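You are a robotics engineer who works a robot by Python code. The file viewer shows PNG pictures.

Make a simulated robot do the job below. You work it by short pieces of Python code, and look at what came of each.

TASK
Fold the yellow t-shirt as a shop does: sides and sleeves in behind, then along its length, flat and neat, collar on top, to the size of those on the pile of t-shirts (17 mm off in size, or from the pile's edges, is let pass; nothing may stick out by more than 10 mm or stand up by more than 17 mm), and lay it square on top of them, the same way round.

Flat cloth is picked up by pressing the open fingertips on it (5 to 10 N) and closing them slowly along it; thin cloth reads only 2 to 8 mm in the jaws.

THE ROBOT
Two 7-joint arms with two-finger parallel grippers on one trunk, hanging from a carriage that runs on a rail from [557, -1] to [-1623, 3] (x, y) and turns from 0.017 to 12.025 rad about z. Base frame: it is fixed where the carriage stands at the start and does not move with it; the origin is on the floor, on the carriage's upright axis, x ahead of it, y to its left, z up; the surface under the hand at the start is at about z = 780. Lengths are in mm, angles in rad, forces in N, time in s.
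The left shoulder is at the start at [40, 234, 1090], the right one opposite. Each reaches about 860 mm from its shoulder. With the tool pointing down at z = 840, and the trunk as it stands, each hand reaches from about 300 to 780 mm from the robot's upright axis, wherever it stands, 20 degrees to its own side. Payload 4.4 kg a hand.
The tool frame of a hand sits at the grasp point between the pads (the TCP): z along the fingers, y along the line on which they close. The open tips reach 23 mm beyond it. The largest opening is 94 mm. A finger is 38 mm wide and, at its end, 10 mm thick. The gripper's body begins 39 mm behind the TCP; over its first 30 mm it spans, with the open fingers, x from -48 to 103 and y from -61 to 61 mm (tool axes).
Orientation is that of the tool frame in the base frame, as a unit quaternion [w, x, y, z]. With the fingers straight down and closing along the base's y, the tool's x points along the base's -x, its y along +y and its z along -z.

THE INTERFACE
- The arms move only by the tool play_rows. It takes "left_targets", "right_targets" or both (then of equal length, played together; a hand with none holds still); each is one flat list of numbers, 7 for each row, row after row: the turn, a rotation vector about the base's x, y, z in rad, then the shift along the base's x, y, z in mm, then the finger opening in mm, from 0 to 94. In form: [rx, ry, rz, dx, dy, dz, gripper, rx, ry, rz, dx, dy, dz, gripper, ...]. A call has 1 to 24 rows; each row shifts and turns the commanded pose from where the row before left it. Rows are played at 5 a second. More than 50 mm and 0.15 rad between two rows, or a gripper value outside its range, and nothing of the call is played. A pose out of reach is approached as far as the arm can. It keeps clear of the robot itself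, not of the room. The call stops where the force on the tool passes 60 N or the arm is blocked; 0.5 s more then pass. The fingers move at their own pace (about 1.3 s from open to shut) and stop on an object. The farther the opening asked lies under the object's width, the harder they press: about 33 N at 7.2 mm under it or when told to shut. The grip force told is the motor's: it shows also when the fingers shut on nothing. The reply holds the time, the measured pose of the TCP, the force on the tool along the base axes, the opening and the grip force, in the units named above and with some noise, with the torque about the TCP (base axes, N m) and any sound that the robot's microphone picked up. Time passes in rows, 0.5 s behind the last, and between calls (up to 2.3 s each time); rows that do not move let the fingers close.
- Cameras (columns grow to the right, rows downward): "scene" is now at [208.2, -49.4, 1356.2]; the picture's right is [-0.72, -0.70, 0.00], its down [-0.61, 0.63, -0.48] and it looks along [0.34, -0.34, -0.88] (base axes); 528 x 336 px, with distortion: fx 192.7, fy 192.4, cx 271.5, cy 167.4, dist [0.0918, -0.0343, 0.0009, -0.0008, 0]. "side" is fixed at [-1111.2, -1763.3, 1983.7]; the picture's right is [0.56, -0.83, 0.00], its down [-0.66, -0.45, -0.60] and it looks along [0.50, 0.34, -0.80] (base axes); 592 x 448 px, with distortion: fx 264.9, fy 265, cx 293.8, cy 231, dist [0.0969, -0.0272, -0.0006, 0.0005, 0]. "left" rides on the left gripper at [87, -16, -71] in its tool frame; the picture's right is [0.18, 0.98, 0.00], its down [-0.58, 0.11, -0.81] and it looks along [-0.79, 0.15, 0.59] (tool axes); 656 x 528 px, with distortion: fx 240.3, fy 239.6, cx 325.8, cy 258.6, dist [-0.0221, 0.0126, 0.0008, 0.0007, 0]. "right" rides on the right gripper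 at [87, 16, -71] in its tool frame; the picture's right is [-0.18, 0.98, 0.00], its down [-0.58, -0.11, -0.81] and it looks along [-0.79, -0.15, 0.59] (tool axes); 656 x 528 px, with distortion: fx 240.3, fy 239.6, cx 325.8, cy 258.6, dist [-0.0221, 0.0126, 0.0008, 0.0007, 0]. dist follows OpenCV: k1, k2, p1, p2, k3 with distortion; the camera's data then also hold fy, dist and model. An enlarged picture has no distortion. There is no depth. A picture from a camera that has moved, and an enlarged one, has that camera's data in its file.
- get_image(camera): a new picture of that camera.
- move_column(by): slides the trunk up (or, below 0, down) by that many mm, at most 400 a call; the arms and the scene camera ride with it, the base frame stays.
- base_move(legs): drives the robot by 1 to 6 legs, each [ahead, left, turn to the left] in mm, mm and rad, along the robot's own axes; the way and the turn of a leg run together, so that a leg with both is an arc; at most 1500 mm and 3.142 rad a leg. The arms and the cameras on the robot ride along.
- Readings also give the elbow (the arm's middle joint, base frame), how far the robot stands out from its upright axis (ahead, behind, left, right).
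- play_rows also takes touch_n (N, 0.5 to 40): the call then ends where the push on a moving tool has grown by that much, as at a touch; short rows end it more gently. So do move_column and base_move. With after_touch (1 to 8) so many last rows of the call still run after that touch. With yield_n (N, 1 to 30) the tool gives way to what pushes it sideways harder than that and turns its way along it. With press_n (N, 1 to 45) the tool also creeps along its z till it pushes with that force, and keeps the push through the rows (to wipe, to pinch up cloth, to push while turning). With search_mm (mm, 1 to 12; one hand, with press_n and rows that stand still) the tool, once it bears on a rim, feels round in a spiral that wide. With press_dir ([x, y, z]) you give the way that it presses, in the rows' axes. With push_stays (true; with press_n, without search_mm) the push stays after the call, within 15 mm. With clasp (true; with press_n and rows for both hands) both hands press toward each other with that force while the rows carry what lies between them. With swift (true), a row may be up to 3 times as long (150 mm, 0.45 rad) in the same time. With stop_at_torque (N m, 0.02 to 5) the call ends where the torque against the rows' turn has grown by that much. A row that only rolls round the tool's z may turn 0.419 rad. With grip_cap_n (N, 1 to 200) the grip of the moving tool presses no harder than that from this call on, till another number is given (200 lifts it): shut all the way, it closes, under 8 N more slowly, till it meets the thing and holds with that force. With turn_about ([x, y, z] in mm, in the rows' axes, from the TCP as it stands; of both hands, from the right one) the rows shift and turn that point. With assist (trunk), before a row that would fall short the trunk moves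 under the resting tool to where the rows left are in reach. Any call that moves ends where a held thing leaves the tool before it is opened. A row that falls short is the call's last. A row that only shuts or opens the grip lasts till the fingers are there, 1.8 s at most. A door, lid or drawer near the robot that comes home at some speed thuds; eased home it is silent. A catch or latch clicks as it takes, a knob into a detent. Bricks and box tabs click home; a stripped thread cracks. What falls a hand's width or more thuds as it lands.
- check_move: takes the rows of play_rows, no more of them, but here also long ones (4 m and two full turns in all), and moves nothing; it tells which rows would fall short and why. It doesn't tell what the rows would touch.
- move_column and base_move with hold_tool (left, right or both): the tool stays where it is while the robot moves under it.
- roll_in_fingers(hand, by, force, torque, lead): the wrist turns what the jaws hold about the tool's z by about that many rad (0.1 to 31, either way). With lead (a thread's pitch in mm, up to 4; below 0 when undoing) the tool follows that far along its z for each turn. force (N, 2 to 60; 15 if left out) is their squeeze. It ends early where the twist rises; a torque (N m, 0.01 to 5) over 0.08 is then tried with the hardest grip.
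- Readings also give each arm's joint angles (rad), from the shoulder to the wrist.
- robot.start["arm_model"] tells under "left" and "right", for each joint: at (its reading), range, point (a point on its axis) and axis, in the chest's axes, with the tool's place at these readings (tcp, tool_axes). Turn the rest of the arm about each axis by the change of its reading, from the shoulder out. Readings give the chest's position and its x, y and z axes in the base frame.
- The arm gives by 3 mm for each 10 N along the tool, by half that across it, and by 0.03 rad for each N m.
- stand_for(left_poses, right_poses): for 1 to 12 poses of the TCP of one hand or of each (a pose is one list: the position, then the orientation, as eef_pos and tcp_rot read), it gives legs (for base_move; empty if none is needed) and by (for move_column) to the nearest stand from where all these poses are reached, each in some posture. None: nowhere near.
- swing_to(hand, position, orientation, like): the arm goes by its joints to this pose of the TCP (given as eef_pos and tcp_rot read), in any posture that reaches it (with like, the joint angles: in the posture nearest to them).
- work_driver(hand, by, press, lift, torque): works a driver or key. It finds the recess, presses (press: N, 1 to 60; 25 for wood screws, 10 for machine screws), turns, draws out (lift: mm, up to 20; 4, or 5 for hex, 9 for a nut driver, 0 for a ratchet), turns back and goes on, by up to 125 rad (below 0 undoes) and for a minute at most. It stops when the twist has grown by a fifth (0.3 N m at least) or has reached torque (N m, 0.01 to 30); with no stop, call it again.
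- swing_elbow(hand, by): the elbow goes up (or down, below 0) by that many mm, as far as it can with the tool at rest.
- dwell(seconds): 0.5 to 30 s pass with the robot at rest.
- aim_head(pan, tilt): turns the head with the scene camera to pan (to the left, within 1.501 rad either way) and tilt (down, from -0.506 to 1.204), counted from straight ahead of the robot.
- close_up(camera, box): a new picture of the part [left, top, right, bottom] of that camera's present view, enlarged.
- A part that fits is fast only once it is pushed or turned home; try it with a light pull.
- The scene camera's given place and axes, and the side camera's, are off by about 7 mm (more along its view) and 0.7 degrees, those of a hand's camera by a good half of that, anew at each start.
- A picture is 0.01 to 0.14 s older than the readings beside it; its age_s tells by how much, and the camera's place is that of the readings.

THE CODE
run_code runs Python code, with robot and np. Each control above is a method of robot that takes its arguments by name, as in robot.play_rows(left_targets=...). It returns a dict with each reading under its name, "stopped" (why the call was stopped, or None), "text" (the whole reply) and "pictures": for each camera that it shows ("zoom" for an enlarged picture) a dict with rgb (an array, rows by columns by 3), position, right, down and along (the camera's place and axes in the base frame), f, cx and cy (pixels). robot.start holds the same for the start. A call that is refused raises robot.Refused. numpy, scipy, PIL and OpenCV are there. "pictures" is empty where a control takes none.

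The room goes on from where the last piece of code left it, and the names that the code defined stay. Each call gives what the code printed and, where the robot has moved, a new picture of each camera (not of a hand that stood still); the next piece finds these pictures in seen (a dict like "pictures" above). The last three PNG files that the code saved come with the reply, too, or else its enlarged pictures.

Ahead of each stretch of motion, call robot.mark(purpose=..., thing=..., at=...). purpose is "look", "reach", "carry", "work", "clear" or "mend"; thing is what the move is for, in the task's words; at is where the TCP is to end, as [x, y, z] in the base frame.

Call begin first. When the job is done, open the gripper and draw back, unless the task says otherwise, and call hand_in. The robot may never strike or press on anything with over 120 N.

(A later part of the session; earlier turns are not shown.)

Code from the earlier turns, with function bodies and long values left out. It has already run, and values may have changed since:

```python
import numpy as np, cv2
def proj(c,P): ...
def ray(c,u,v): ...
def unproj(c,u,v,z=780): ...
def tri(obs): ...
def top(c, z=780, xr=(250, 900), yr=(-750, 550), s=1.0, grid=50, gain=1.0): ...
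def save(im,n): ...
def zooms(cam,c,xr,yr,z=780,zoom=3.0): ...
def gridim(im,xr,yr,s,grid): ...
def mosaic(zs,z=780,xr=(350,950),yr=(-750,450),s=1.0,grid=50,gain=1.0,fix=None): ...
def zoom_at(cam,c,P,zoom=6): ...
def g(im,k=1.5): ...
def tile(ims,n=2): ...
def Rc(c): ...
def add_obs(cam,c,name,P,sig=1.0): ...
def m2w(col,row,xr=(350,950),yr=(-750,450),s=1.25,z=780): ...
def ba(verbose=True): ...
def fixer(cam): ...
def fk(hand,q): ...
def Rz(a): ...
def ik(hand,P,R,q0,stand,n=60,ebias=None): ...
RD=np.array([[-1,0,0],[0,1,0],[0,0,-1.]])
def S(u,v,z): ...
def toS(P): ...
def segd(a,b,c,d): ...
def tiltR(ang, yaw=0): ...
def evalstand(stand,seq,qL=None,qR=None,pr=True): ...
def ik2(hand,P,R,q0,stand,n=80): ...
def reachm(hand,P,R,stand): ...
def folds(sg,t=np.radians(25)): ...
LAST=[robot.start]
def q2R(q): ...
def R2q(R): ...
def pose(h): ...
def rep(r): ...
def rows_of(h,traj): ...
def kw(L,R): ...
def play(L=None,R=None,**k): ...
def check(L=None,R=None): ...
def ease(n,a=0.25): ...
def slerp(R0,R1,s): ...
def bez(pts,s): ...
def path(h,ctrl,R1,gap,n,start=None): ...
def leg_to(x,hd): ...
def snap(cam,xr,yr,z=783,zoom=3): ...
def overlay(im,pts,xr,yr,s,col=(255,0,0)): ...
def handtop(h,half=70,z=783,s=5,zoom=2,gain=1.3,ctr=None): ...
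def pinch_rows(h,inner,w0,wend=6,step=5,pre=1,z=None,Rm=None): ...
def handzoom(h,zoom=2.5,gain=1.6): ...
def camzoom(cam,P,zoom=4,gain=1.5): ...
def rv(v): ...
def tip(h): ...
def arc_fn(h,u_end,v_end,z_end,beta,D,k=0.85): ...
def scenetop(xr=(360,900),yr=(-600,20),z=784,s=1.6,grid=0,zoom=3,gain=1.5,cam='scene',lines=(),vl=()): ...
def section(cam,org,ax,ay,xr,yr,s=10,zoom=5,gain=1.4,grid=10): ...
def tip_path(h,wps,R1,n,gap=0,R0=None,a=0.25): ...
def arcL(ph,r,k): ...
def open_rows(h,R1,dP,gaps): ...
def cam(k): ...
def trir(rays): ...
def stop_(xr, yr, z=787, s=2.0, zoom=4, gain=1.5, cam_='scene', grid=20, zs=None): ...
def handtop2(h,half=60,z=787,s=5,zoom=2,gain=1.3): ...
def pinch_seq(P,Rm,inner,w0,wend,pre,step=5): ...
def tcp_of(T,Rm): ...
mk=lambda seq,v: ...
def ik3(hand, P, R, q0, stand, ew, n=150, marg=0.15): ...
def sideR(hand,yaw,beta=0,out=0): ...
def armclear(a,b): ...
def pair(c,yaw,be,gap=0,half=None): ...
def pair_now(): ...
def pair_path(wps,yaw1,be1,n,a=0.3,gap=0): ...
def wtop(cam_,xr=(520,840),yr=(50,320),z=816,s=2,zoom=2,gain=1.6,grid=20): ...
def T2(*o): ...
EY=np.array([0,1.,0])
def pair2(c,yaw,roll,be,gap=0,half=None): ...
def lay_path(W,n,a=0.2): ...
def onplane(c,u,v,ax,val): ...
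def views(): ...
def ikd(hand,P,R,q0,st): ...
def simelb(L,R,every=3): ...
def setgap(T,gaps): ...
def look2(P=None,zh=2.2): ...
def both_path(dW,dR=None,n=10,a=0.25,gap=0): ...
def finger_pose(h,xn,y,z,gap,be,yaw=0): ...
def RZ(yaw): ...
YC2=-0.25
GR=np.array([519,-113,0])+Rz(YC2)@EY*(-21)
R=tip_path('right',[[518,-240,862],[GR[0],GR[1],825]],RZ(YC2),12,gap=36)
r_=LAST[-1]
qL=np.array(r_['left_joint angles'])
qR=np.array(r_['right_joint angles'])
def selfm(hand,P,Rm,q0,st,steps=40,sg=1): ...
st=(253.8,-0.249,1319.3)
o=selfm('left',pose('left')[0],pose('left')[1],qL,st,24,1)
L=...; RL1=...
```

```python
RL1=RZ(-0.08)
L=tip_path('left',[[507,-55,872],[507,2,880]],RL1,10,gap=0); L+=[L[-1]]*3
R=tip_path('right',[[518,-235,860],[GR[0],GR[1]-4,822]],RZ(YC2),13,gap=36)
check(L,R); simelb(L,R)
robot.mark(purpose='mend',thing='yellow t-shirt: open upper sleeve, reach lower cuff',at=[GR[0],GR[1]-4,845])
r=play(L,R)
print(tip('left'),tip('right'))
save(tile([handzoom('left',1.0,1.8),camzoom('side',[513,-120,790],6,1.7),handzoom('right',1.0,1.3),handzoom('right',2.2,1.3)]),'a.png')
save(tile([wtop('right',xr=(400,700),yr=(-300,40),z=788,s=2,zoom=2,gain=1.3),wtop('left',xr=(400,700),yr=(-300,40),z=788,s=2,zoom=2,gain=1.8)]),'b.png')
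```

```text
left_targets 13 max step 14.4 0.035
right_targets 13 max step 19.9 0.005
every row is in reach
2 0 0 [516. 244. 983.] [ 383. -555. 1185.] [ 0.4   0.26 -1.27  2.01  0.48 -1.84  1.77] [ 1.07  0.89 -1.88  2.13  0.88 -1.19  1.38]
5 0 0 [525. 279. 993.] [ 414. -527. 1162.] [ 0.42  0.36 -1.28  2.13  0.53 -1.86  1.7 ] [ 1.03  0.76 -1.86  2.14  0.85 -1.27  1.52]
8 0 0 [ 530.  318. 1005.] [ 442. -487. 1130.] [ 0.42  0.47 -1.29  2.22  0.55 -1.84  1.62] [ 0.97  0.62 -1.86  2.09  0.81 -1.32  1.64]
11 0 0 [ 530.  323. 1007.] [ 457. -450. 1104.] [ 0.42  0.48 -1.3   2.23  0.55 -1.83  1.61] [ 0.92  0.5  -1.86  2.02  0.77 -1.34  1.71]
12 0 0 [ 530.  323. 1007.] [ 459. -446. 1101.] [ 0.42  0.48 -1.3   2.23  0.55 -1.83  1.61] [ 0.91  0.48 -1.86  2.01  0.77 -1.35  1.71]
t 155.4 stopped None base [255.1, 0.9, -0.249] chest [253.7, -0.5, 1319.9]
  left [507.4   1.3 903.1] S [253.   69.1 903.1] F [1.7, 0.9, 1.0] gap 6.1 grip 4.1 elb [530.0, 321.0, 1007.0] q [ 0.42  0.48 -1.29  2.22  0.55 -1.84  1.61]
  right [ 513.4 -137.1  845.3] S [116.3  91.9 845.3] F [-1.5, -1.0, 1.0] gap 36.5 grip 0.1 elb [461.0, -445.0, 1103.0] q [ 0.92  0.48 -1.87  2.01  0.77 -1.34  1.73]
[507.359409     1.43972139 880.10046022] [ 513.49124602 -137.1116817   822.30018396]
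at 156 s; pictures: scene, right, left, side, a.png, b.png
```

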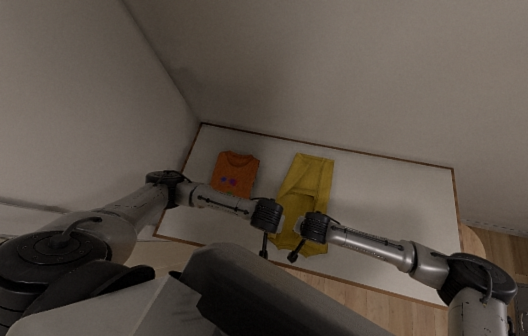

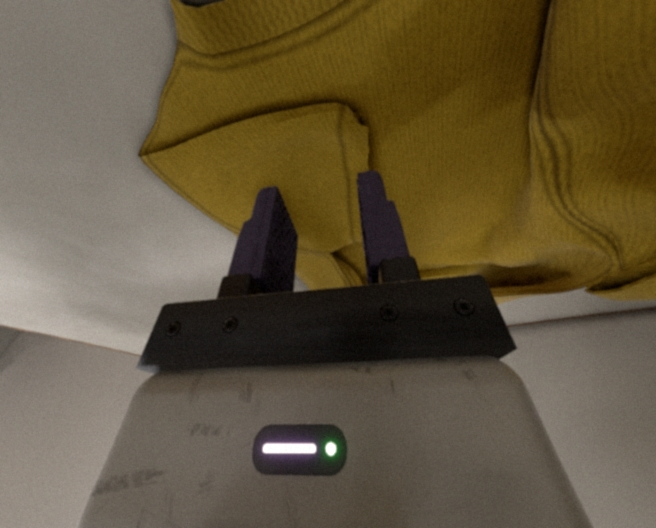

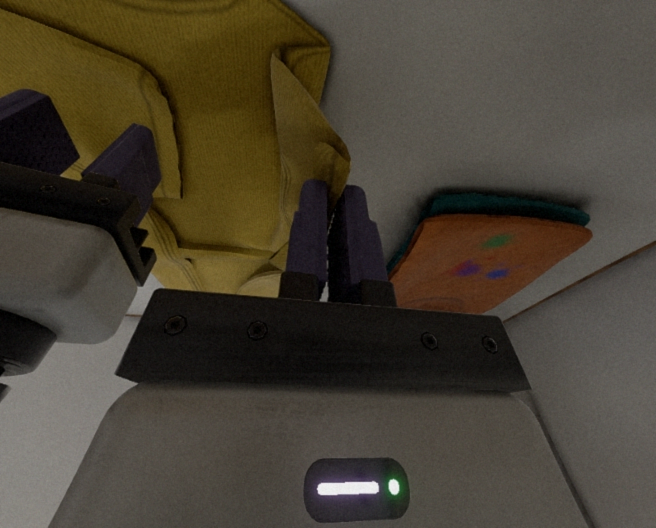

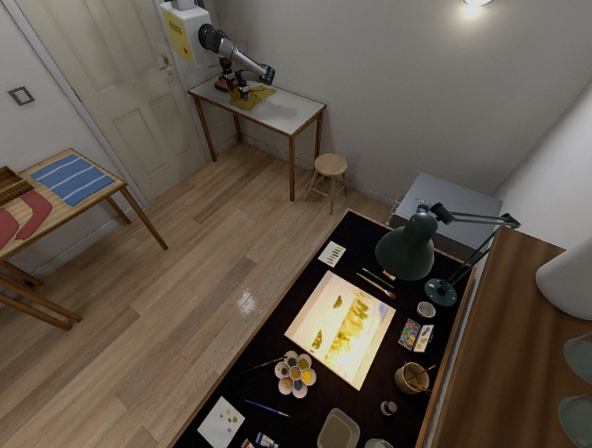

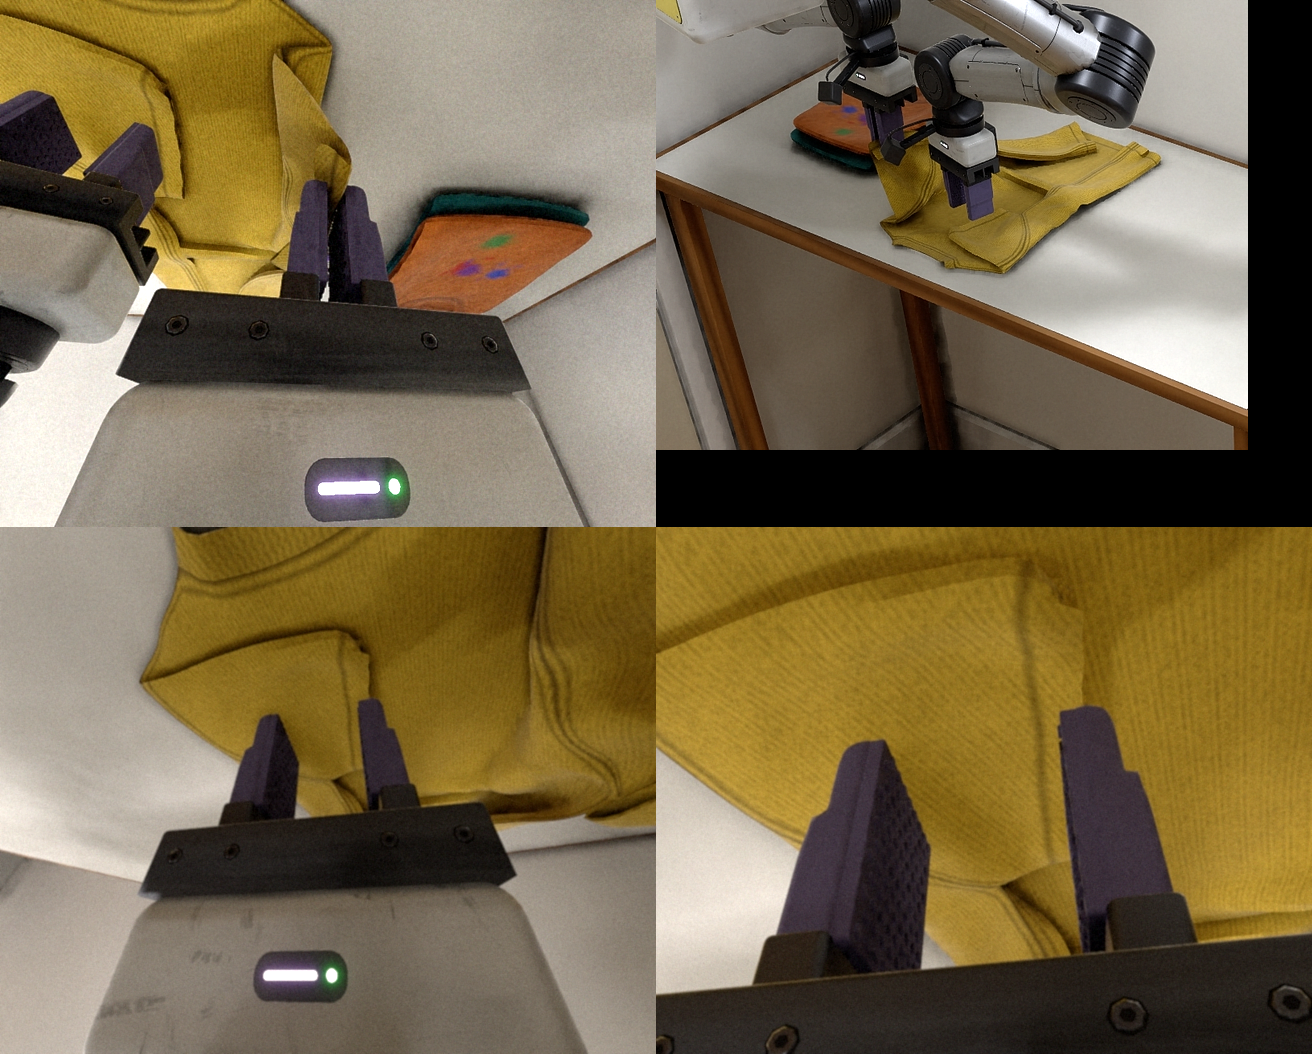

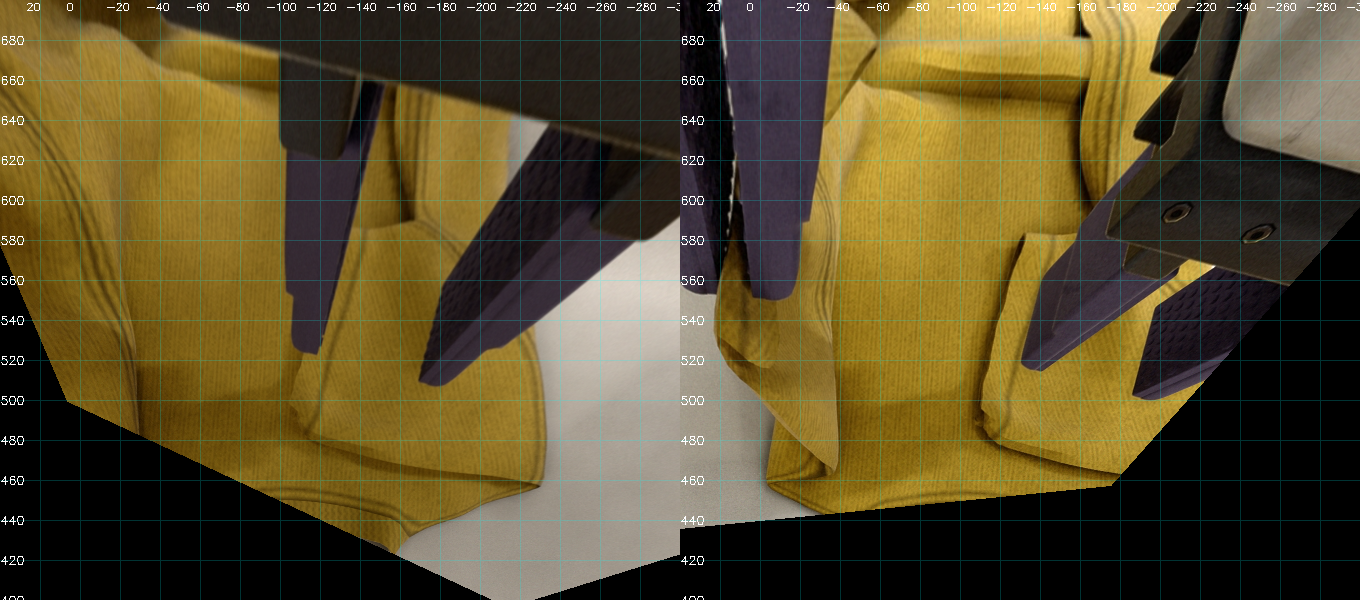

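```python
save(wtop('scene',xr=(400,880),yr=(-300,40),z=785,s=2,zoom=3,gain=1.6),'a.png')
save(wtop('right',xr=(400,620),yr=(-260,0),z=787,s=4,zoom=2,gain=1.4,grid=10),'b.png')
```

```text
at 156 s; pictures: a.png, b.png
```

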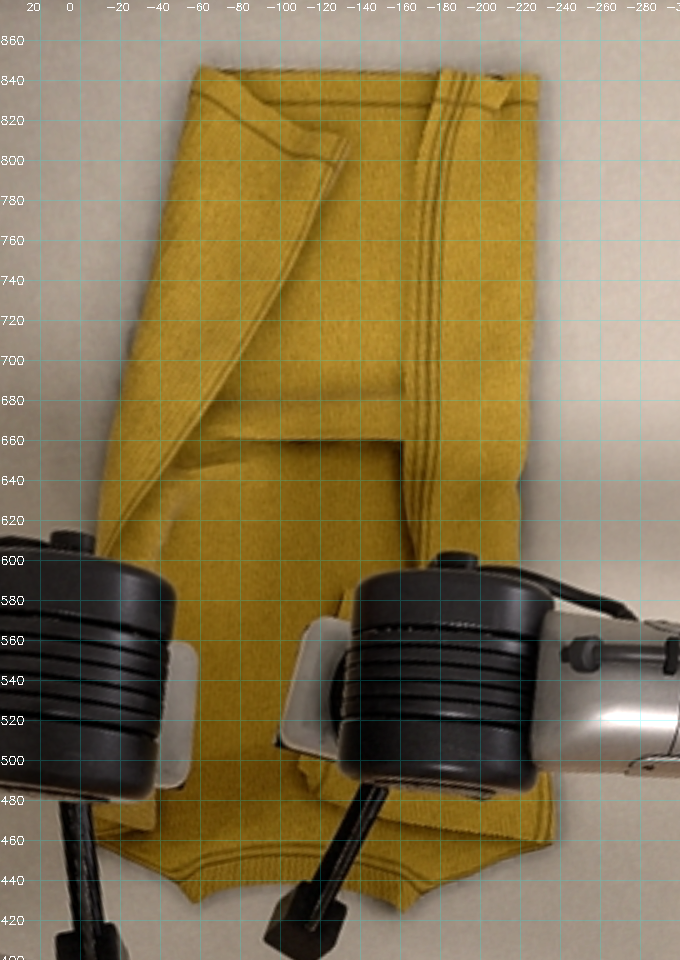

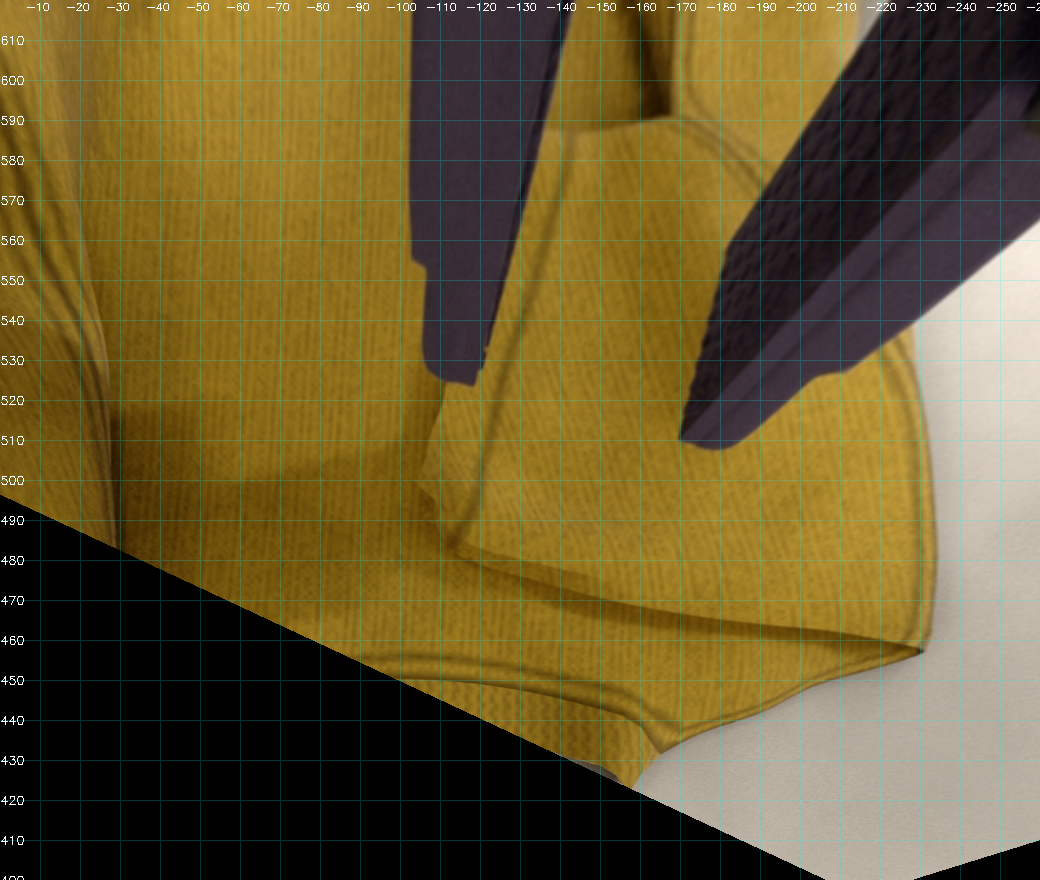

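```python
RR=RZ(YC2); T=np.array([517.5,-133.5,785.6])
robot.mark(purpose='mend',thing='yellow t-shirt: pinch lower sleeve cuff',at=[514,-148,809])
R=tip_path('right',[T+[0,0,12],T],RR,6,gap=36)
R+=pinch_seq(tcp_of(T,RR),RR,-Rz(YC2)@EY,36,5,2,5)+[ ]
R+=[R[-1]]
r=play(None,R)
print(tip('right'))
save(tile([handzoom('left',1.0,1.8),camzoom('side',[513,-120,790],6,1.7),handzoom('right',1.0,1.3),handzoom('right',2.2,1.3)]),'a.png')
```

```text
t 159.6 stopped None base [255.1, 0.9, -0.249] chest [254.0, -0.4, 1320.0]
  left [507.7   1.6 902.7] S [253.3  69.4 902.7] F [1.2, -0.3, 0.4] gap 6.1 grip 3.8 elb [530.0, 321.0, 1007.0] q [ 0.42  0.48 -1.29  2.22  0.55 -1.84  1.61]
  right [ 514.4 -147.8  809.7] S [105.8  94.2 809.7] F [-0.2, -0.1, 5.4] gap 6.5 grip 7.5 elb [449.0, -445.0, 1091.0] q [ 0.88  0.48 -1.88  1.92  0.74 -1.27  1.66]
[ 514.25733229 -147.82868086  786.70046037]
at 160 s; pictures: scene, right, side, a.png
```

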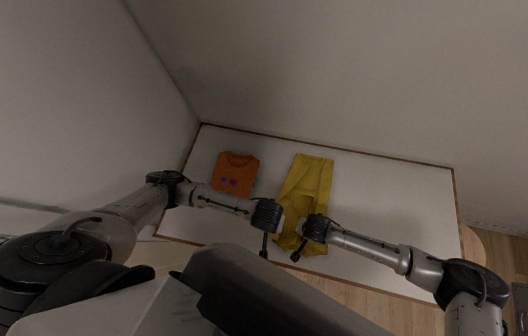

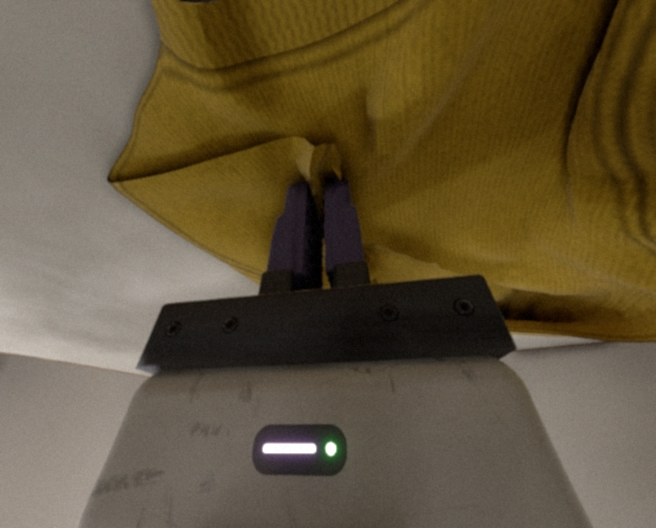

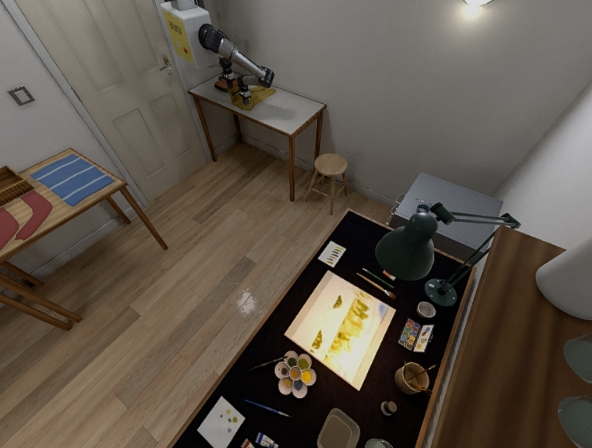

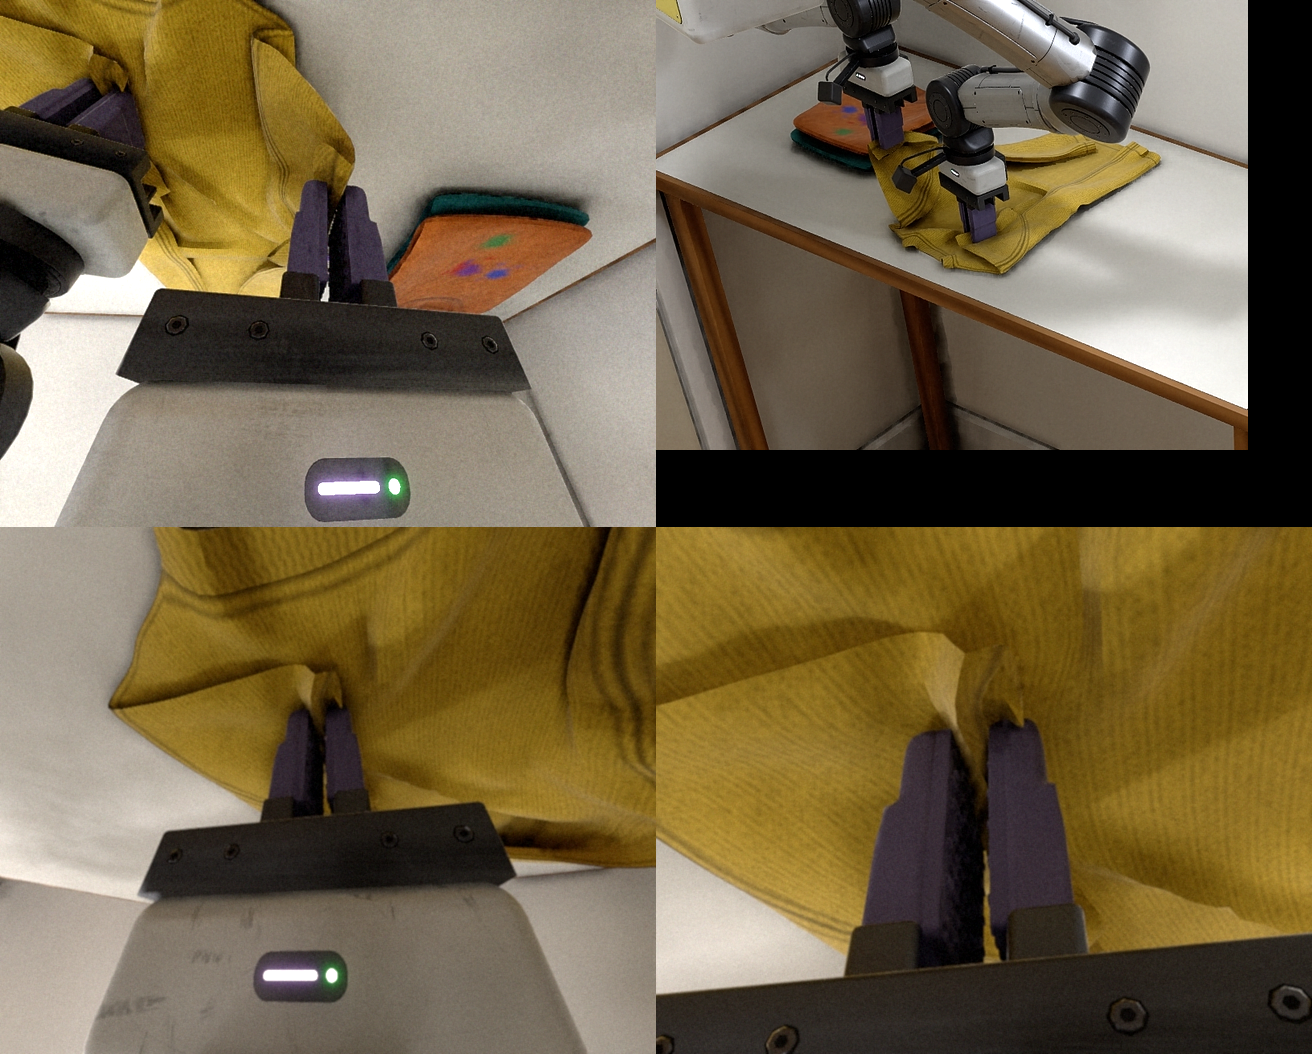

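```python
t0=tip('right')
robot.mark(purpose='mend',thing='yellow t-shirt: lift lower sleeve',at=list(t0+[0,0,55]))
R=tip_path('right',[t0+[0,0,32]],pose('right')[1],6,gap=0)
r=play(None,R)
save(tile([handzoom('left',1.0,1.8),camzoom('side',[513,-120,790],6,1.7),handzoom('right',1.0,1.3),camzoom('left',tip('right')+[0,0,-15],2.5,1.8)]),'a.png')
```

```text
t 161.1 stopped None base [255.1, 0.9, -0.249] chest [253.9, -0.5, 1320.0]
  left [507.6   1.5 902.7] S [253.2  69.3 902.7] F [0.5, 0.1, -0.8] gap 6.1 grip 3.8 elb [530.0, 321.0, 1007.0] q [ 0.42  0.48 -1.29  2.22  0.55 -1.84  1.61]
  right [ 514.1 -148.9  840.5] S [104.7  94.  840.5] F [0.1, -1.2, 0.9] gap 6.1 grip 6.3 elb [456.0, -453.0, 1106.0] q [ 0.92  0.5  -1.88  2.    0.78 -1.32  1.69]
at 161 s; pictures: scene, right, side, a.png
```

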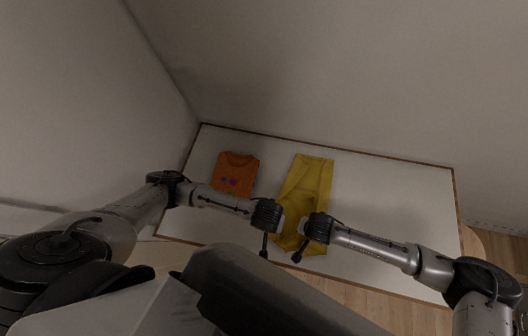

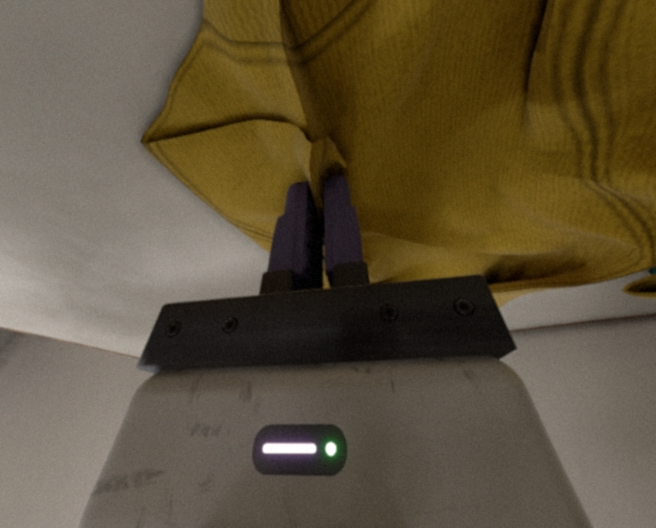

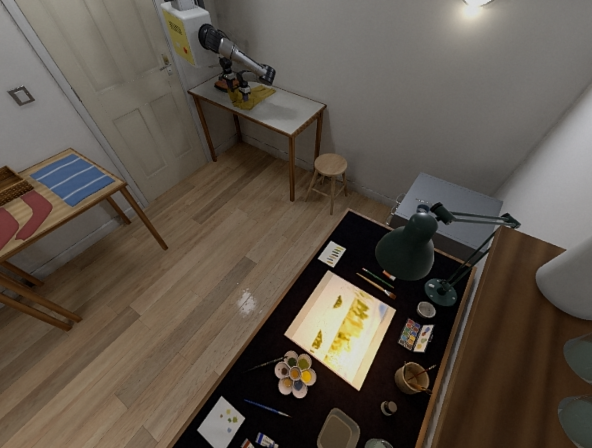

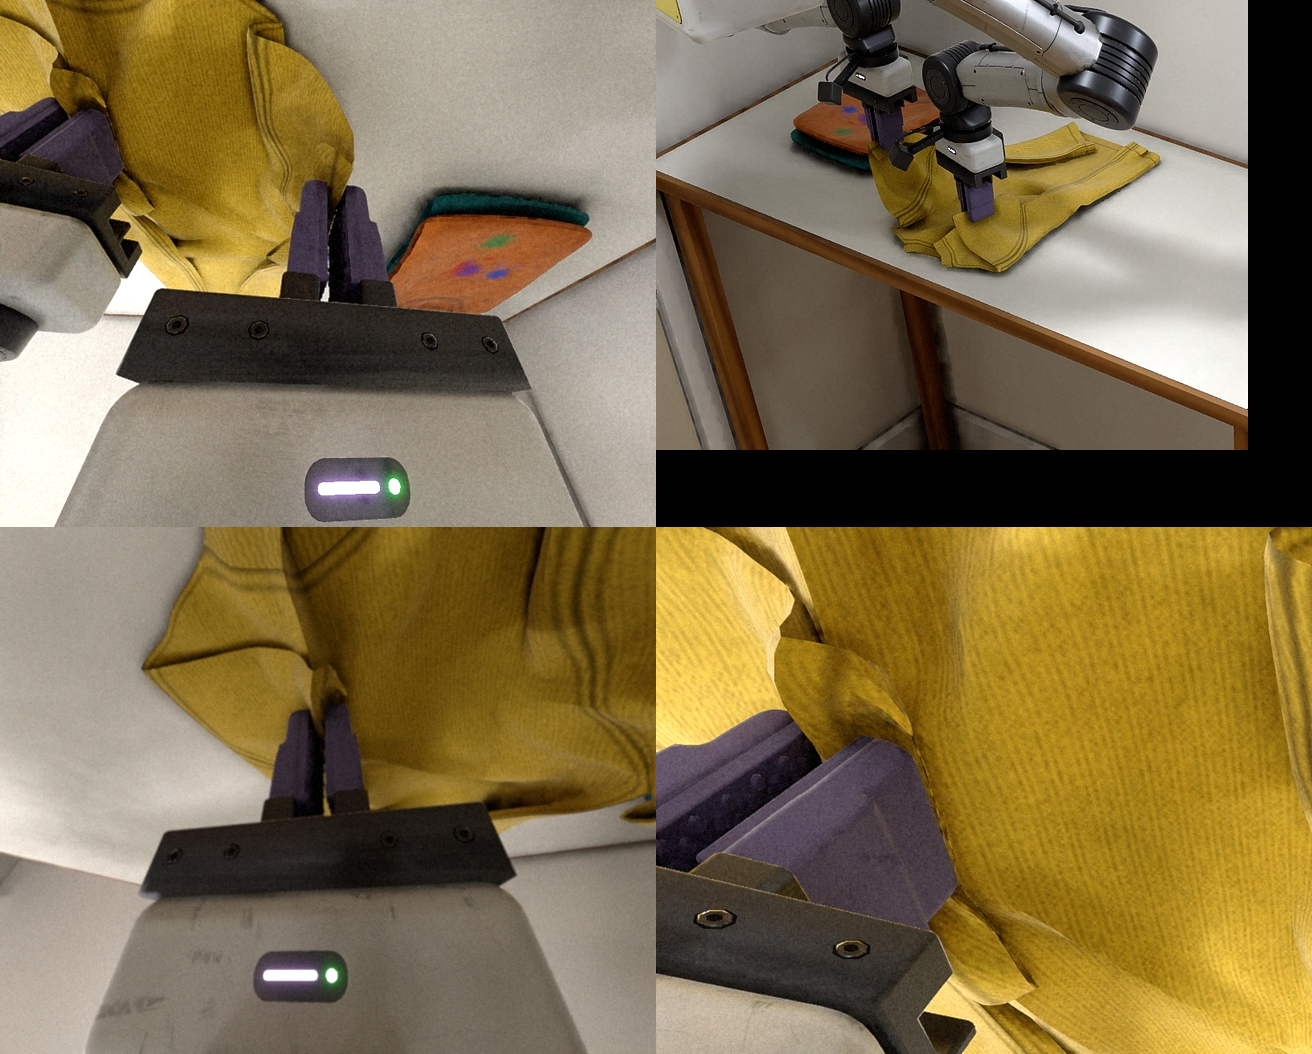

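```python
robot.mark(purpose='mend',thing='yellow t-shirt: free the back panel from the pinch',at=[518,-131,810])
inner=-Rz(YC2)@EY
P0=tcp_of(np.array([517.5,-133.5,786.2]),RR)
R=tip_path('right',[np.array([517.5,-133.5,786.2])+inner*15.5],RR,6,gap=0)
for gp in [12,18,24,30,36,41,41,41]:
    R.append((P0+inner*(36-gp)/2,RR,gp))
r=play(None,R)
print(tip('right'))
save(tile([handzoom('left',1.0,1.8),camzoom('side',[513,-120,790],6,1.7),handzoom('right',1.0,1.3),handzoom('right',2.5,1.3)]),'a.png')
```

```text
t 164.2 stopped None base [255.1, 0.9, -0.249] chest [253.9, -0.4, 1318.9]
  left [507.5   1.6 902.8] S [253.3  69.2 902.8] F [0.2, 0.3, 1.1] gap 6.1 grip 4.3 elb [530.0, 321.0, 1006.0] q [ 0.42  0.48 -1.29  2.22  0.56 -1.84  1.61]
  right [ 518.7 -130.6  809.2] S [123.4  96.4 809.2] F [-2.6, -1.3, 1.2] gap 41.0 grip 0.2 elb [459.0, -431.0, 1087.0] q [ 0.88  0.44 -1.89  1.89  0.74 -1.28  1.7 ]
[ 518.75139788 -130.56010567  786.20009203]
at 164 s; pictures: scene, right, side, a.png
```

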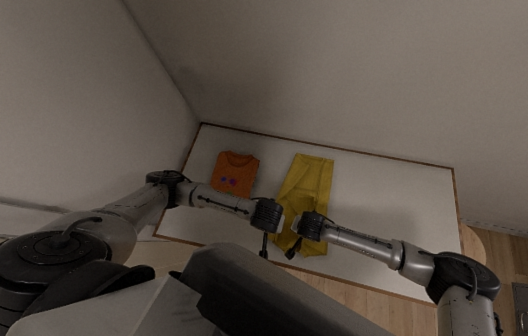

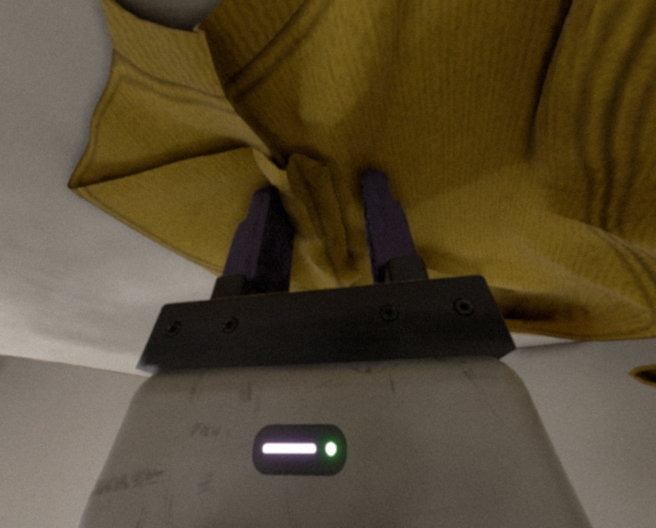

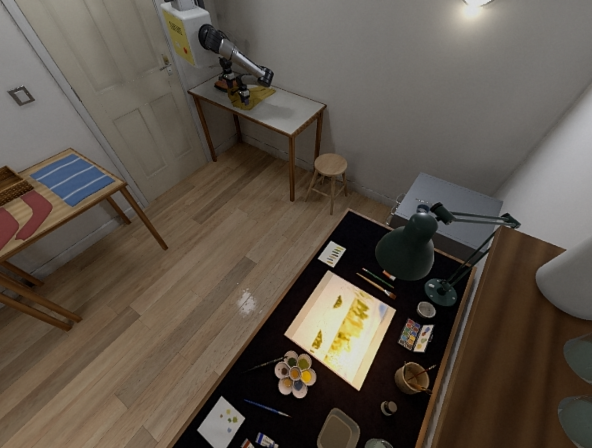

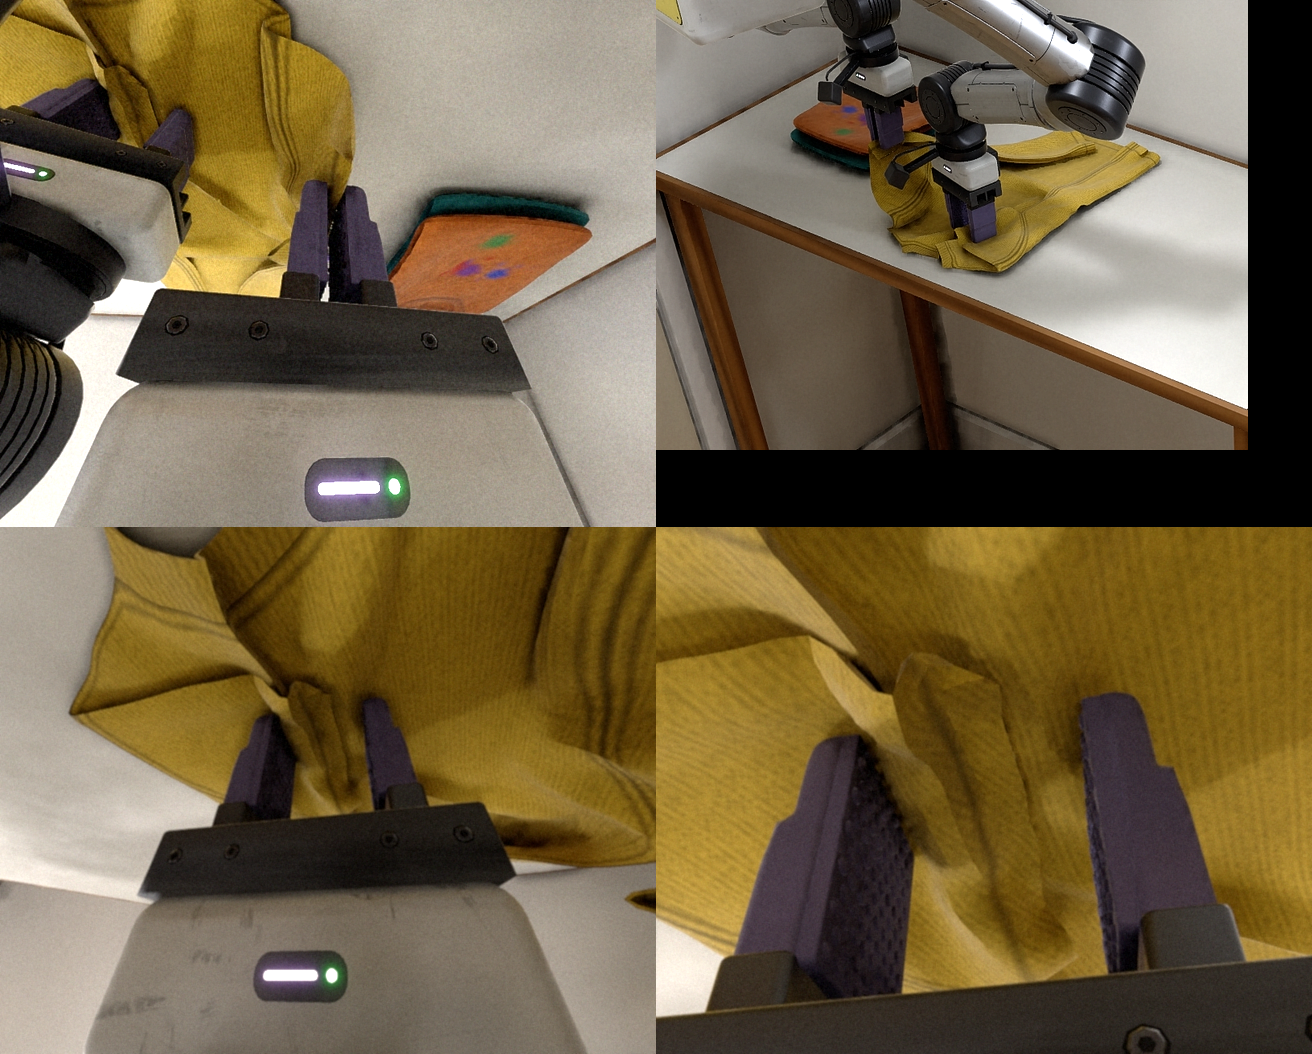

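```python
Rt=Rz(YC2)@rv([-0.038,0,0])@RD
t0=tip('right'); T0=np.array([t0[0],t0[1],783.4])
robot.mark(purpose='mend',thing='yellow t-shirt: spread the ridge flat',at=list(T0-inner*16+[0,0,23]))
R=[(tcp_of(T0+[0,0,1.2],Rt),Rt,41),(tcp_of(T0,Rt),Rt,41),(tcp_of(T0,Rt),Rt,41),(tcp_of(T0,Rt),Rt,41)]
for gp in [46,51,56,61,66,71,71,71]:
    R.append((tcp_of(T0+inner*(41-gp)/2,Rt),Rt,gp))
r=play(None,R,press_n=7)
print(tip('right'))
save(tile([handzoom('left',1.0,1.8),camzoom('side',[513,-120,790],6,1.7),handzoom('right',1.0,1.3),handzoom('right',2.0,1.3)]),'a.png')
```

```text
t 166.8 stopped None base [255.1, 0.9, -0.249] chest [254.0, -0.9, 1318.9]
  left [507.7   1.  902.8] S [252.7  69.4 902.8] F [0.7, 1.2, -0.3] gap 6.1 grip 3.9 elb [530.0, 321.0, 1006.0] q [ 0.42  0.48 -1.29  2.22  0.56 -1.84  1.61]
  right [ 522.6 -115.9  806.6] S [138.5  98.4 806.6] F [-2.5, -2.2, 8.9] gap 70.7 grip 0.0 elb [467.0, -412.0, 1081.0] q [ 0.87  0.38 -1.88  1.86  0.75 -1.32  1.7 ]
[ 522.54865014 -116.68165905  783.6133436 ]
at 167 s; pictures: scene, right, side, a.png
```

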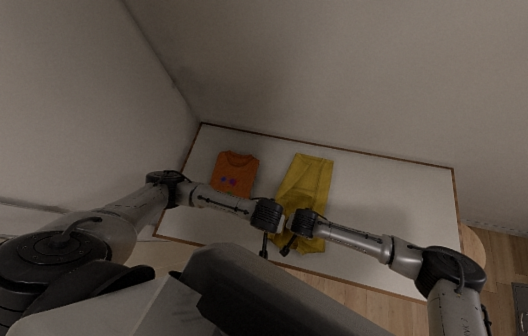

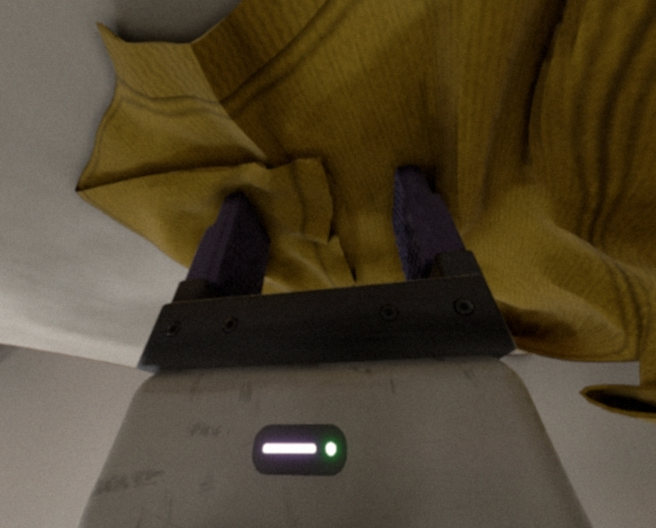

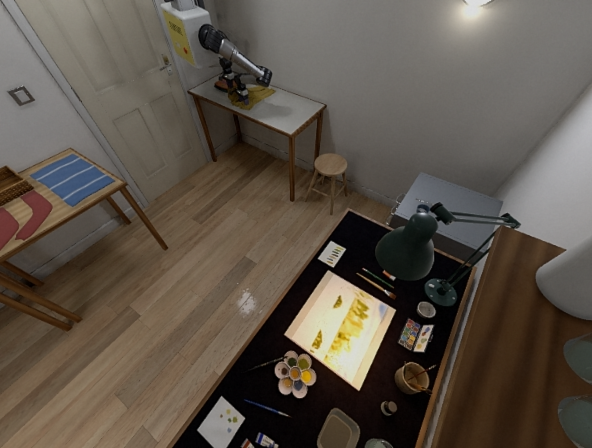

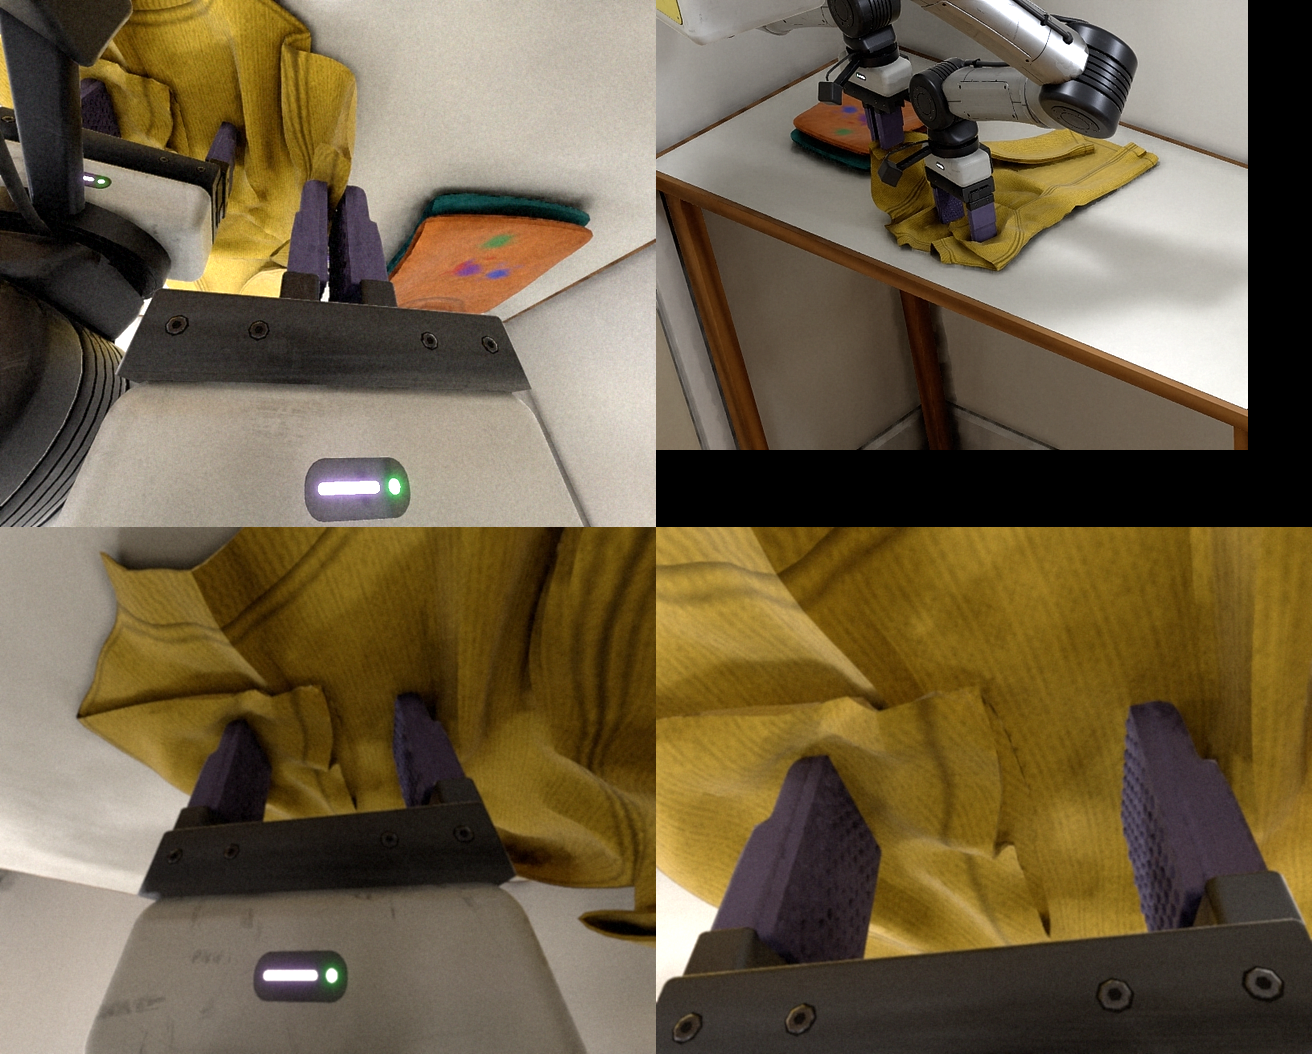

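```python
cl=cam('left');cr=cam('right')
Pq=np.array([520,-120,789])
zl=zoom_at('left',robot.get_image(camera='left')['pictures']['left'],Pq,4)
zr=zoom_at('right',robot.get_image(camera='right')['pictures']['right'],Pq,3.5)
save(tile([g(zl['rgb'],1.8),g(zr['rgb'],1.5)]),'a.png')
save(tile([wtop('right',xr=(400,620),yr=(-250,0),z=788,s=2.6,zoom=2,gain=1.4,grid=20),wtop('left',xr=(400,620),yr=(-250,0),z=788,s=2.6,zoom=2,gain=1.7,grid=20)]),'b.png')
```

```text
at 167 s; pictures: a.png, b.png
```

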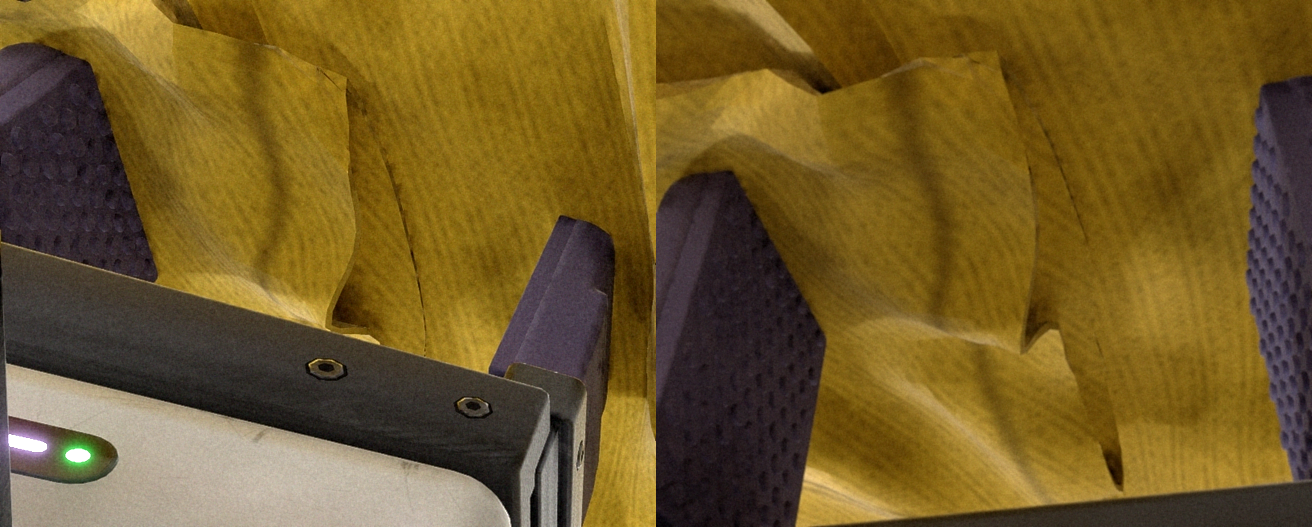

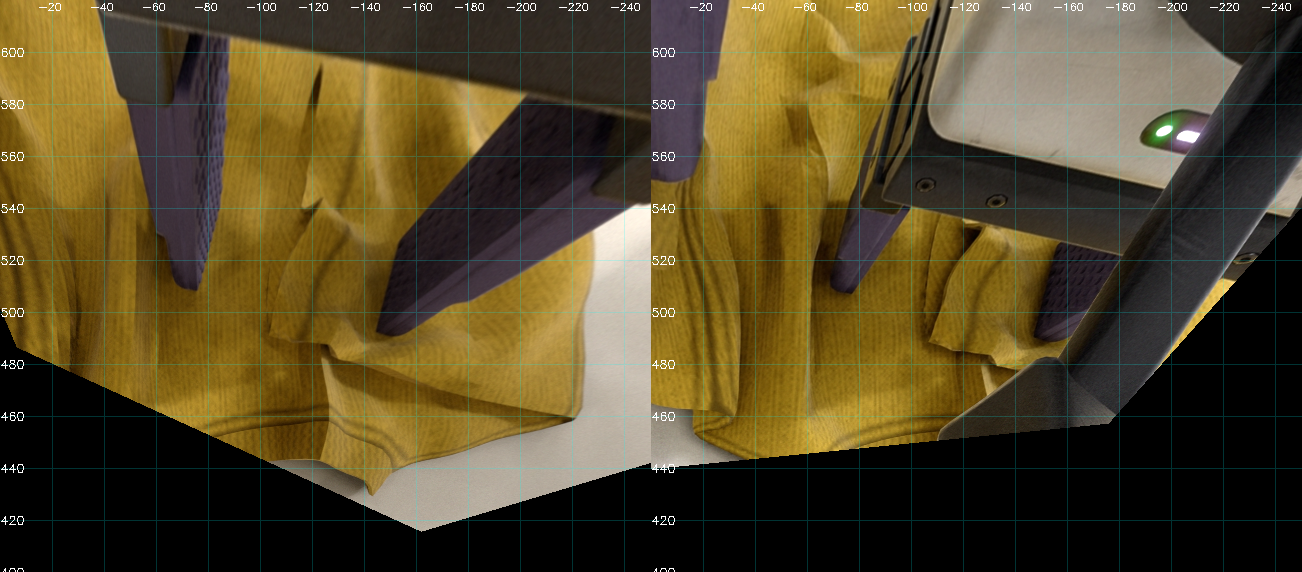

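```python
t0=tip('right'); Rt=Rz(YC2)@rv([0.06,0,0])@RD
Pin=t0+inner*70.7/2; Pin[2]=785.9     # inner finger's inner edge
yax=Rt[:,1]
def at_gap(gp,gc=None): return (tcp_of(Pin+yax*max(gp,5)/2,Rt),Rt,gp if gc is None else gc)
robot.mark(purpose='mend',thing='yellow t-shirt: pinch lower sleeve cuff only',at=list(at_gap(5)[0]))
R=[at_gap(71),at_gap(71)]+[at_gap(gp) for gp in[64,56,48,42,36,31,26,21,16]]+[at_gap(0)]*6
r=play(None,R)
print(tip('right'))
save(tile([handzoom('left',1.0,1.8),camzoom('left',tip('right'),3,1.8),handzoom('right',1.0,1.3),handzoom('right',2.5,1.3)]),'a.png')
```

```text
t 170.3 stopped None base [255.1, 0.9, -0.249] chest [254.0, -0.4, 1318.9]
  left [507.7   1.6 902.7] S [253.3  69.4 902.7] F [0.3, 0.2, 1.0] gap 6.1 grip 3.5 elb [530.0, 321.0, 1006.0] q [ 0.42  0.48 -1.29  2.22  0.56 -1.84  1.61]
  right [ 513.7 -148.9  808.2] S [104.6  93.6 808.2] F [1.1, -0.3, 3.3] gap 5.8 grip 4.4 elb [439.0, -454.0, 1090.0] q [ 0.86  0.52 -1.87  1.93  0.72 -1.21  1.65]
[ 514.00790854 -147.54862363  785.24179941]
at 170 s; pictures: scene, right, side, a.png
```

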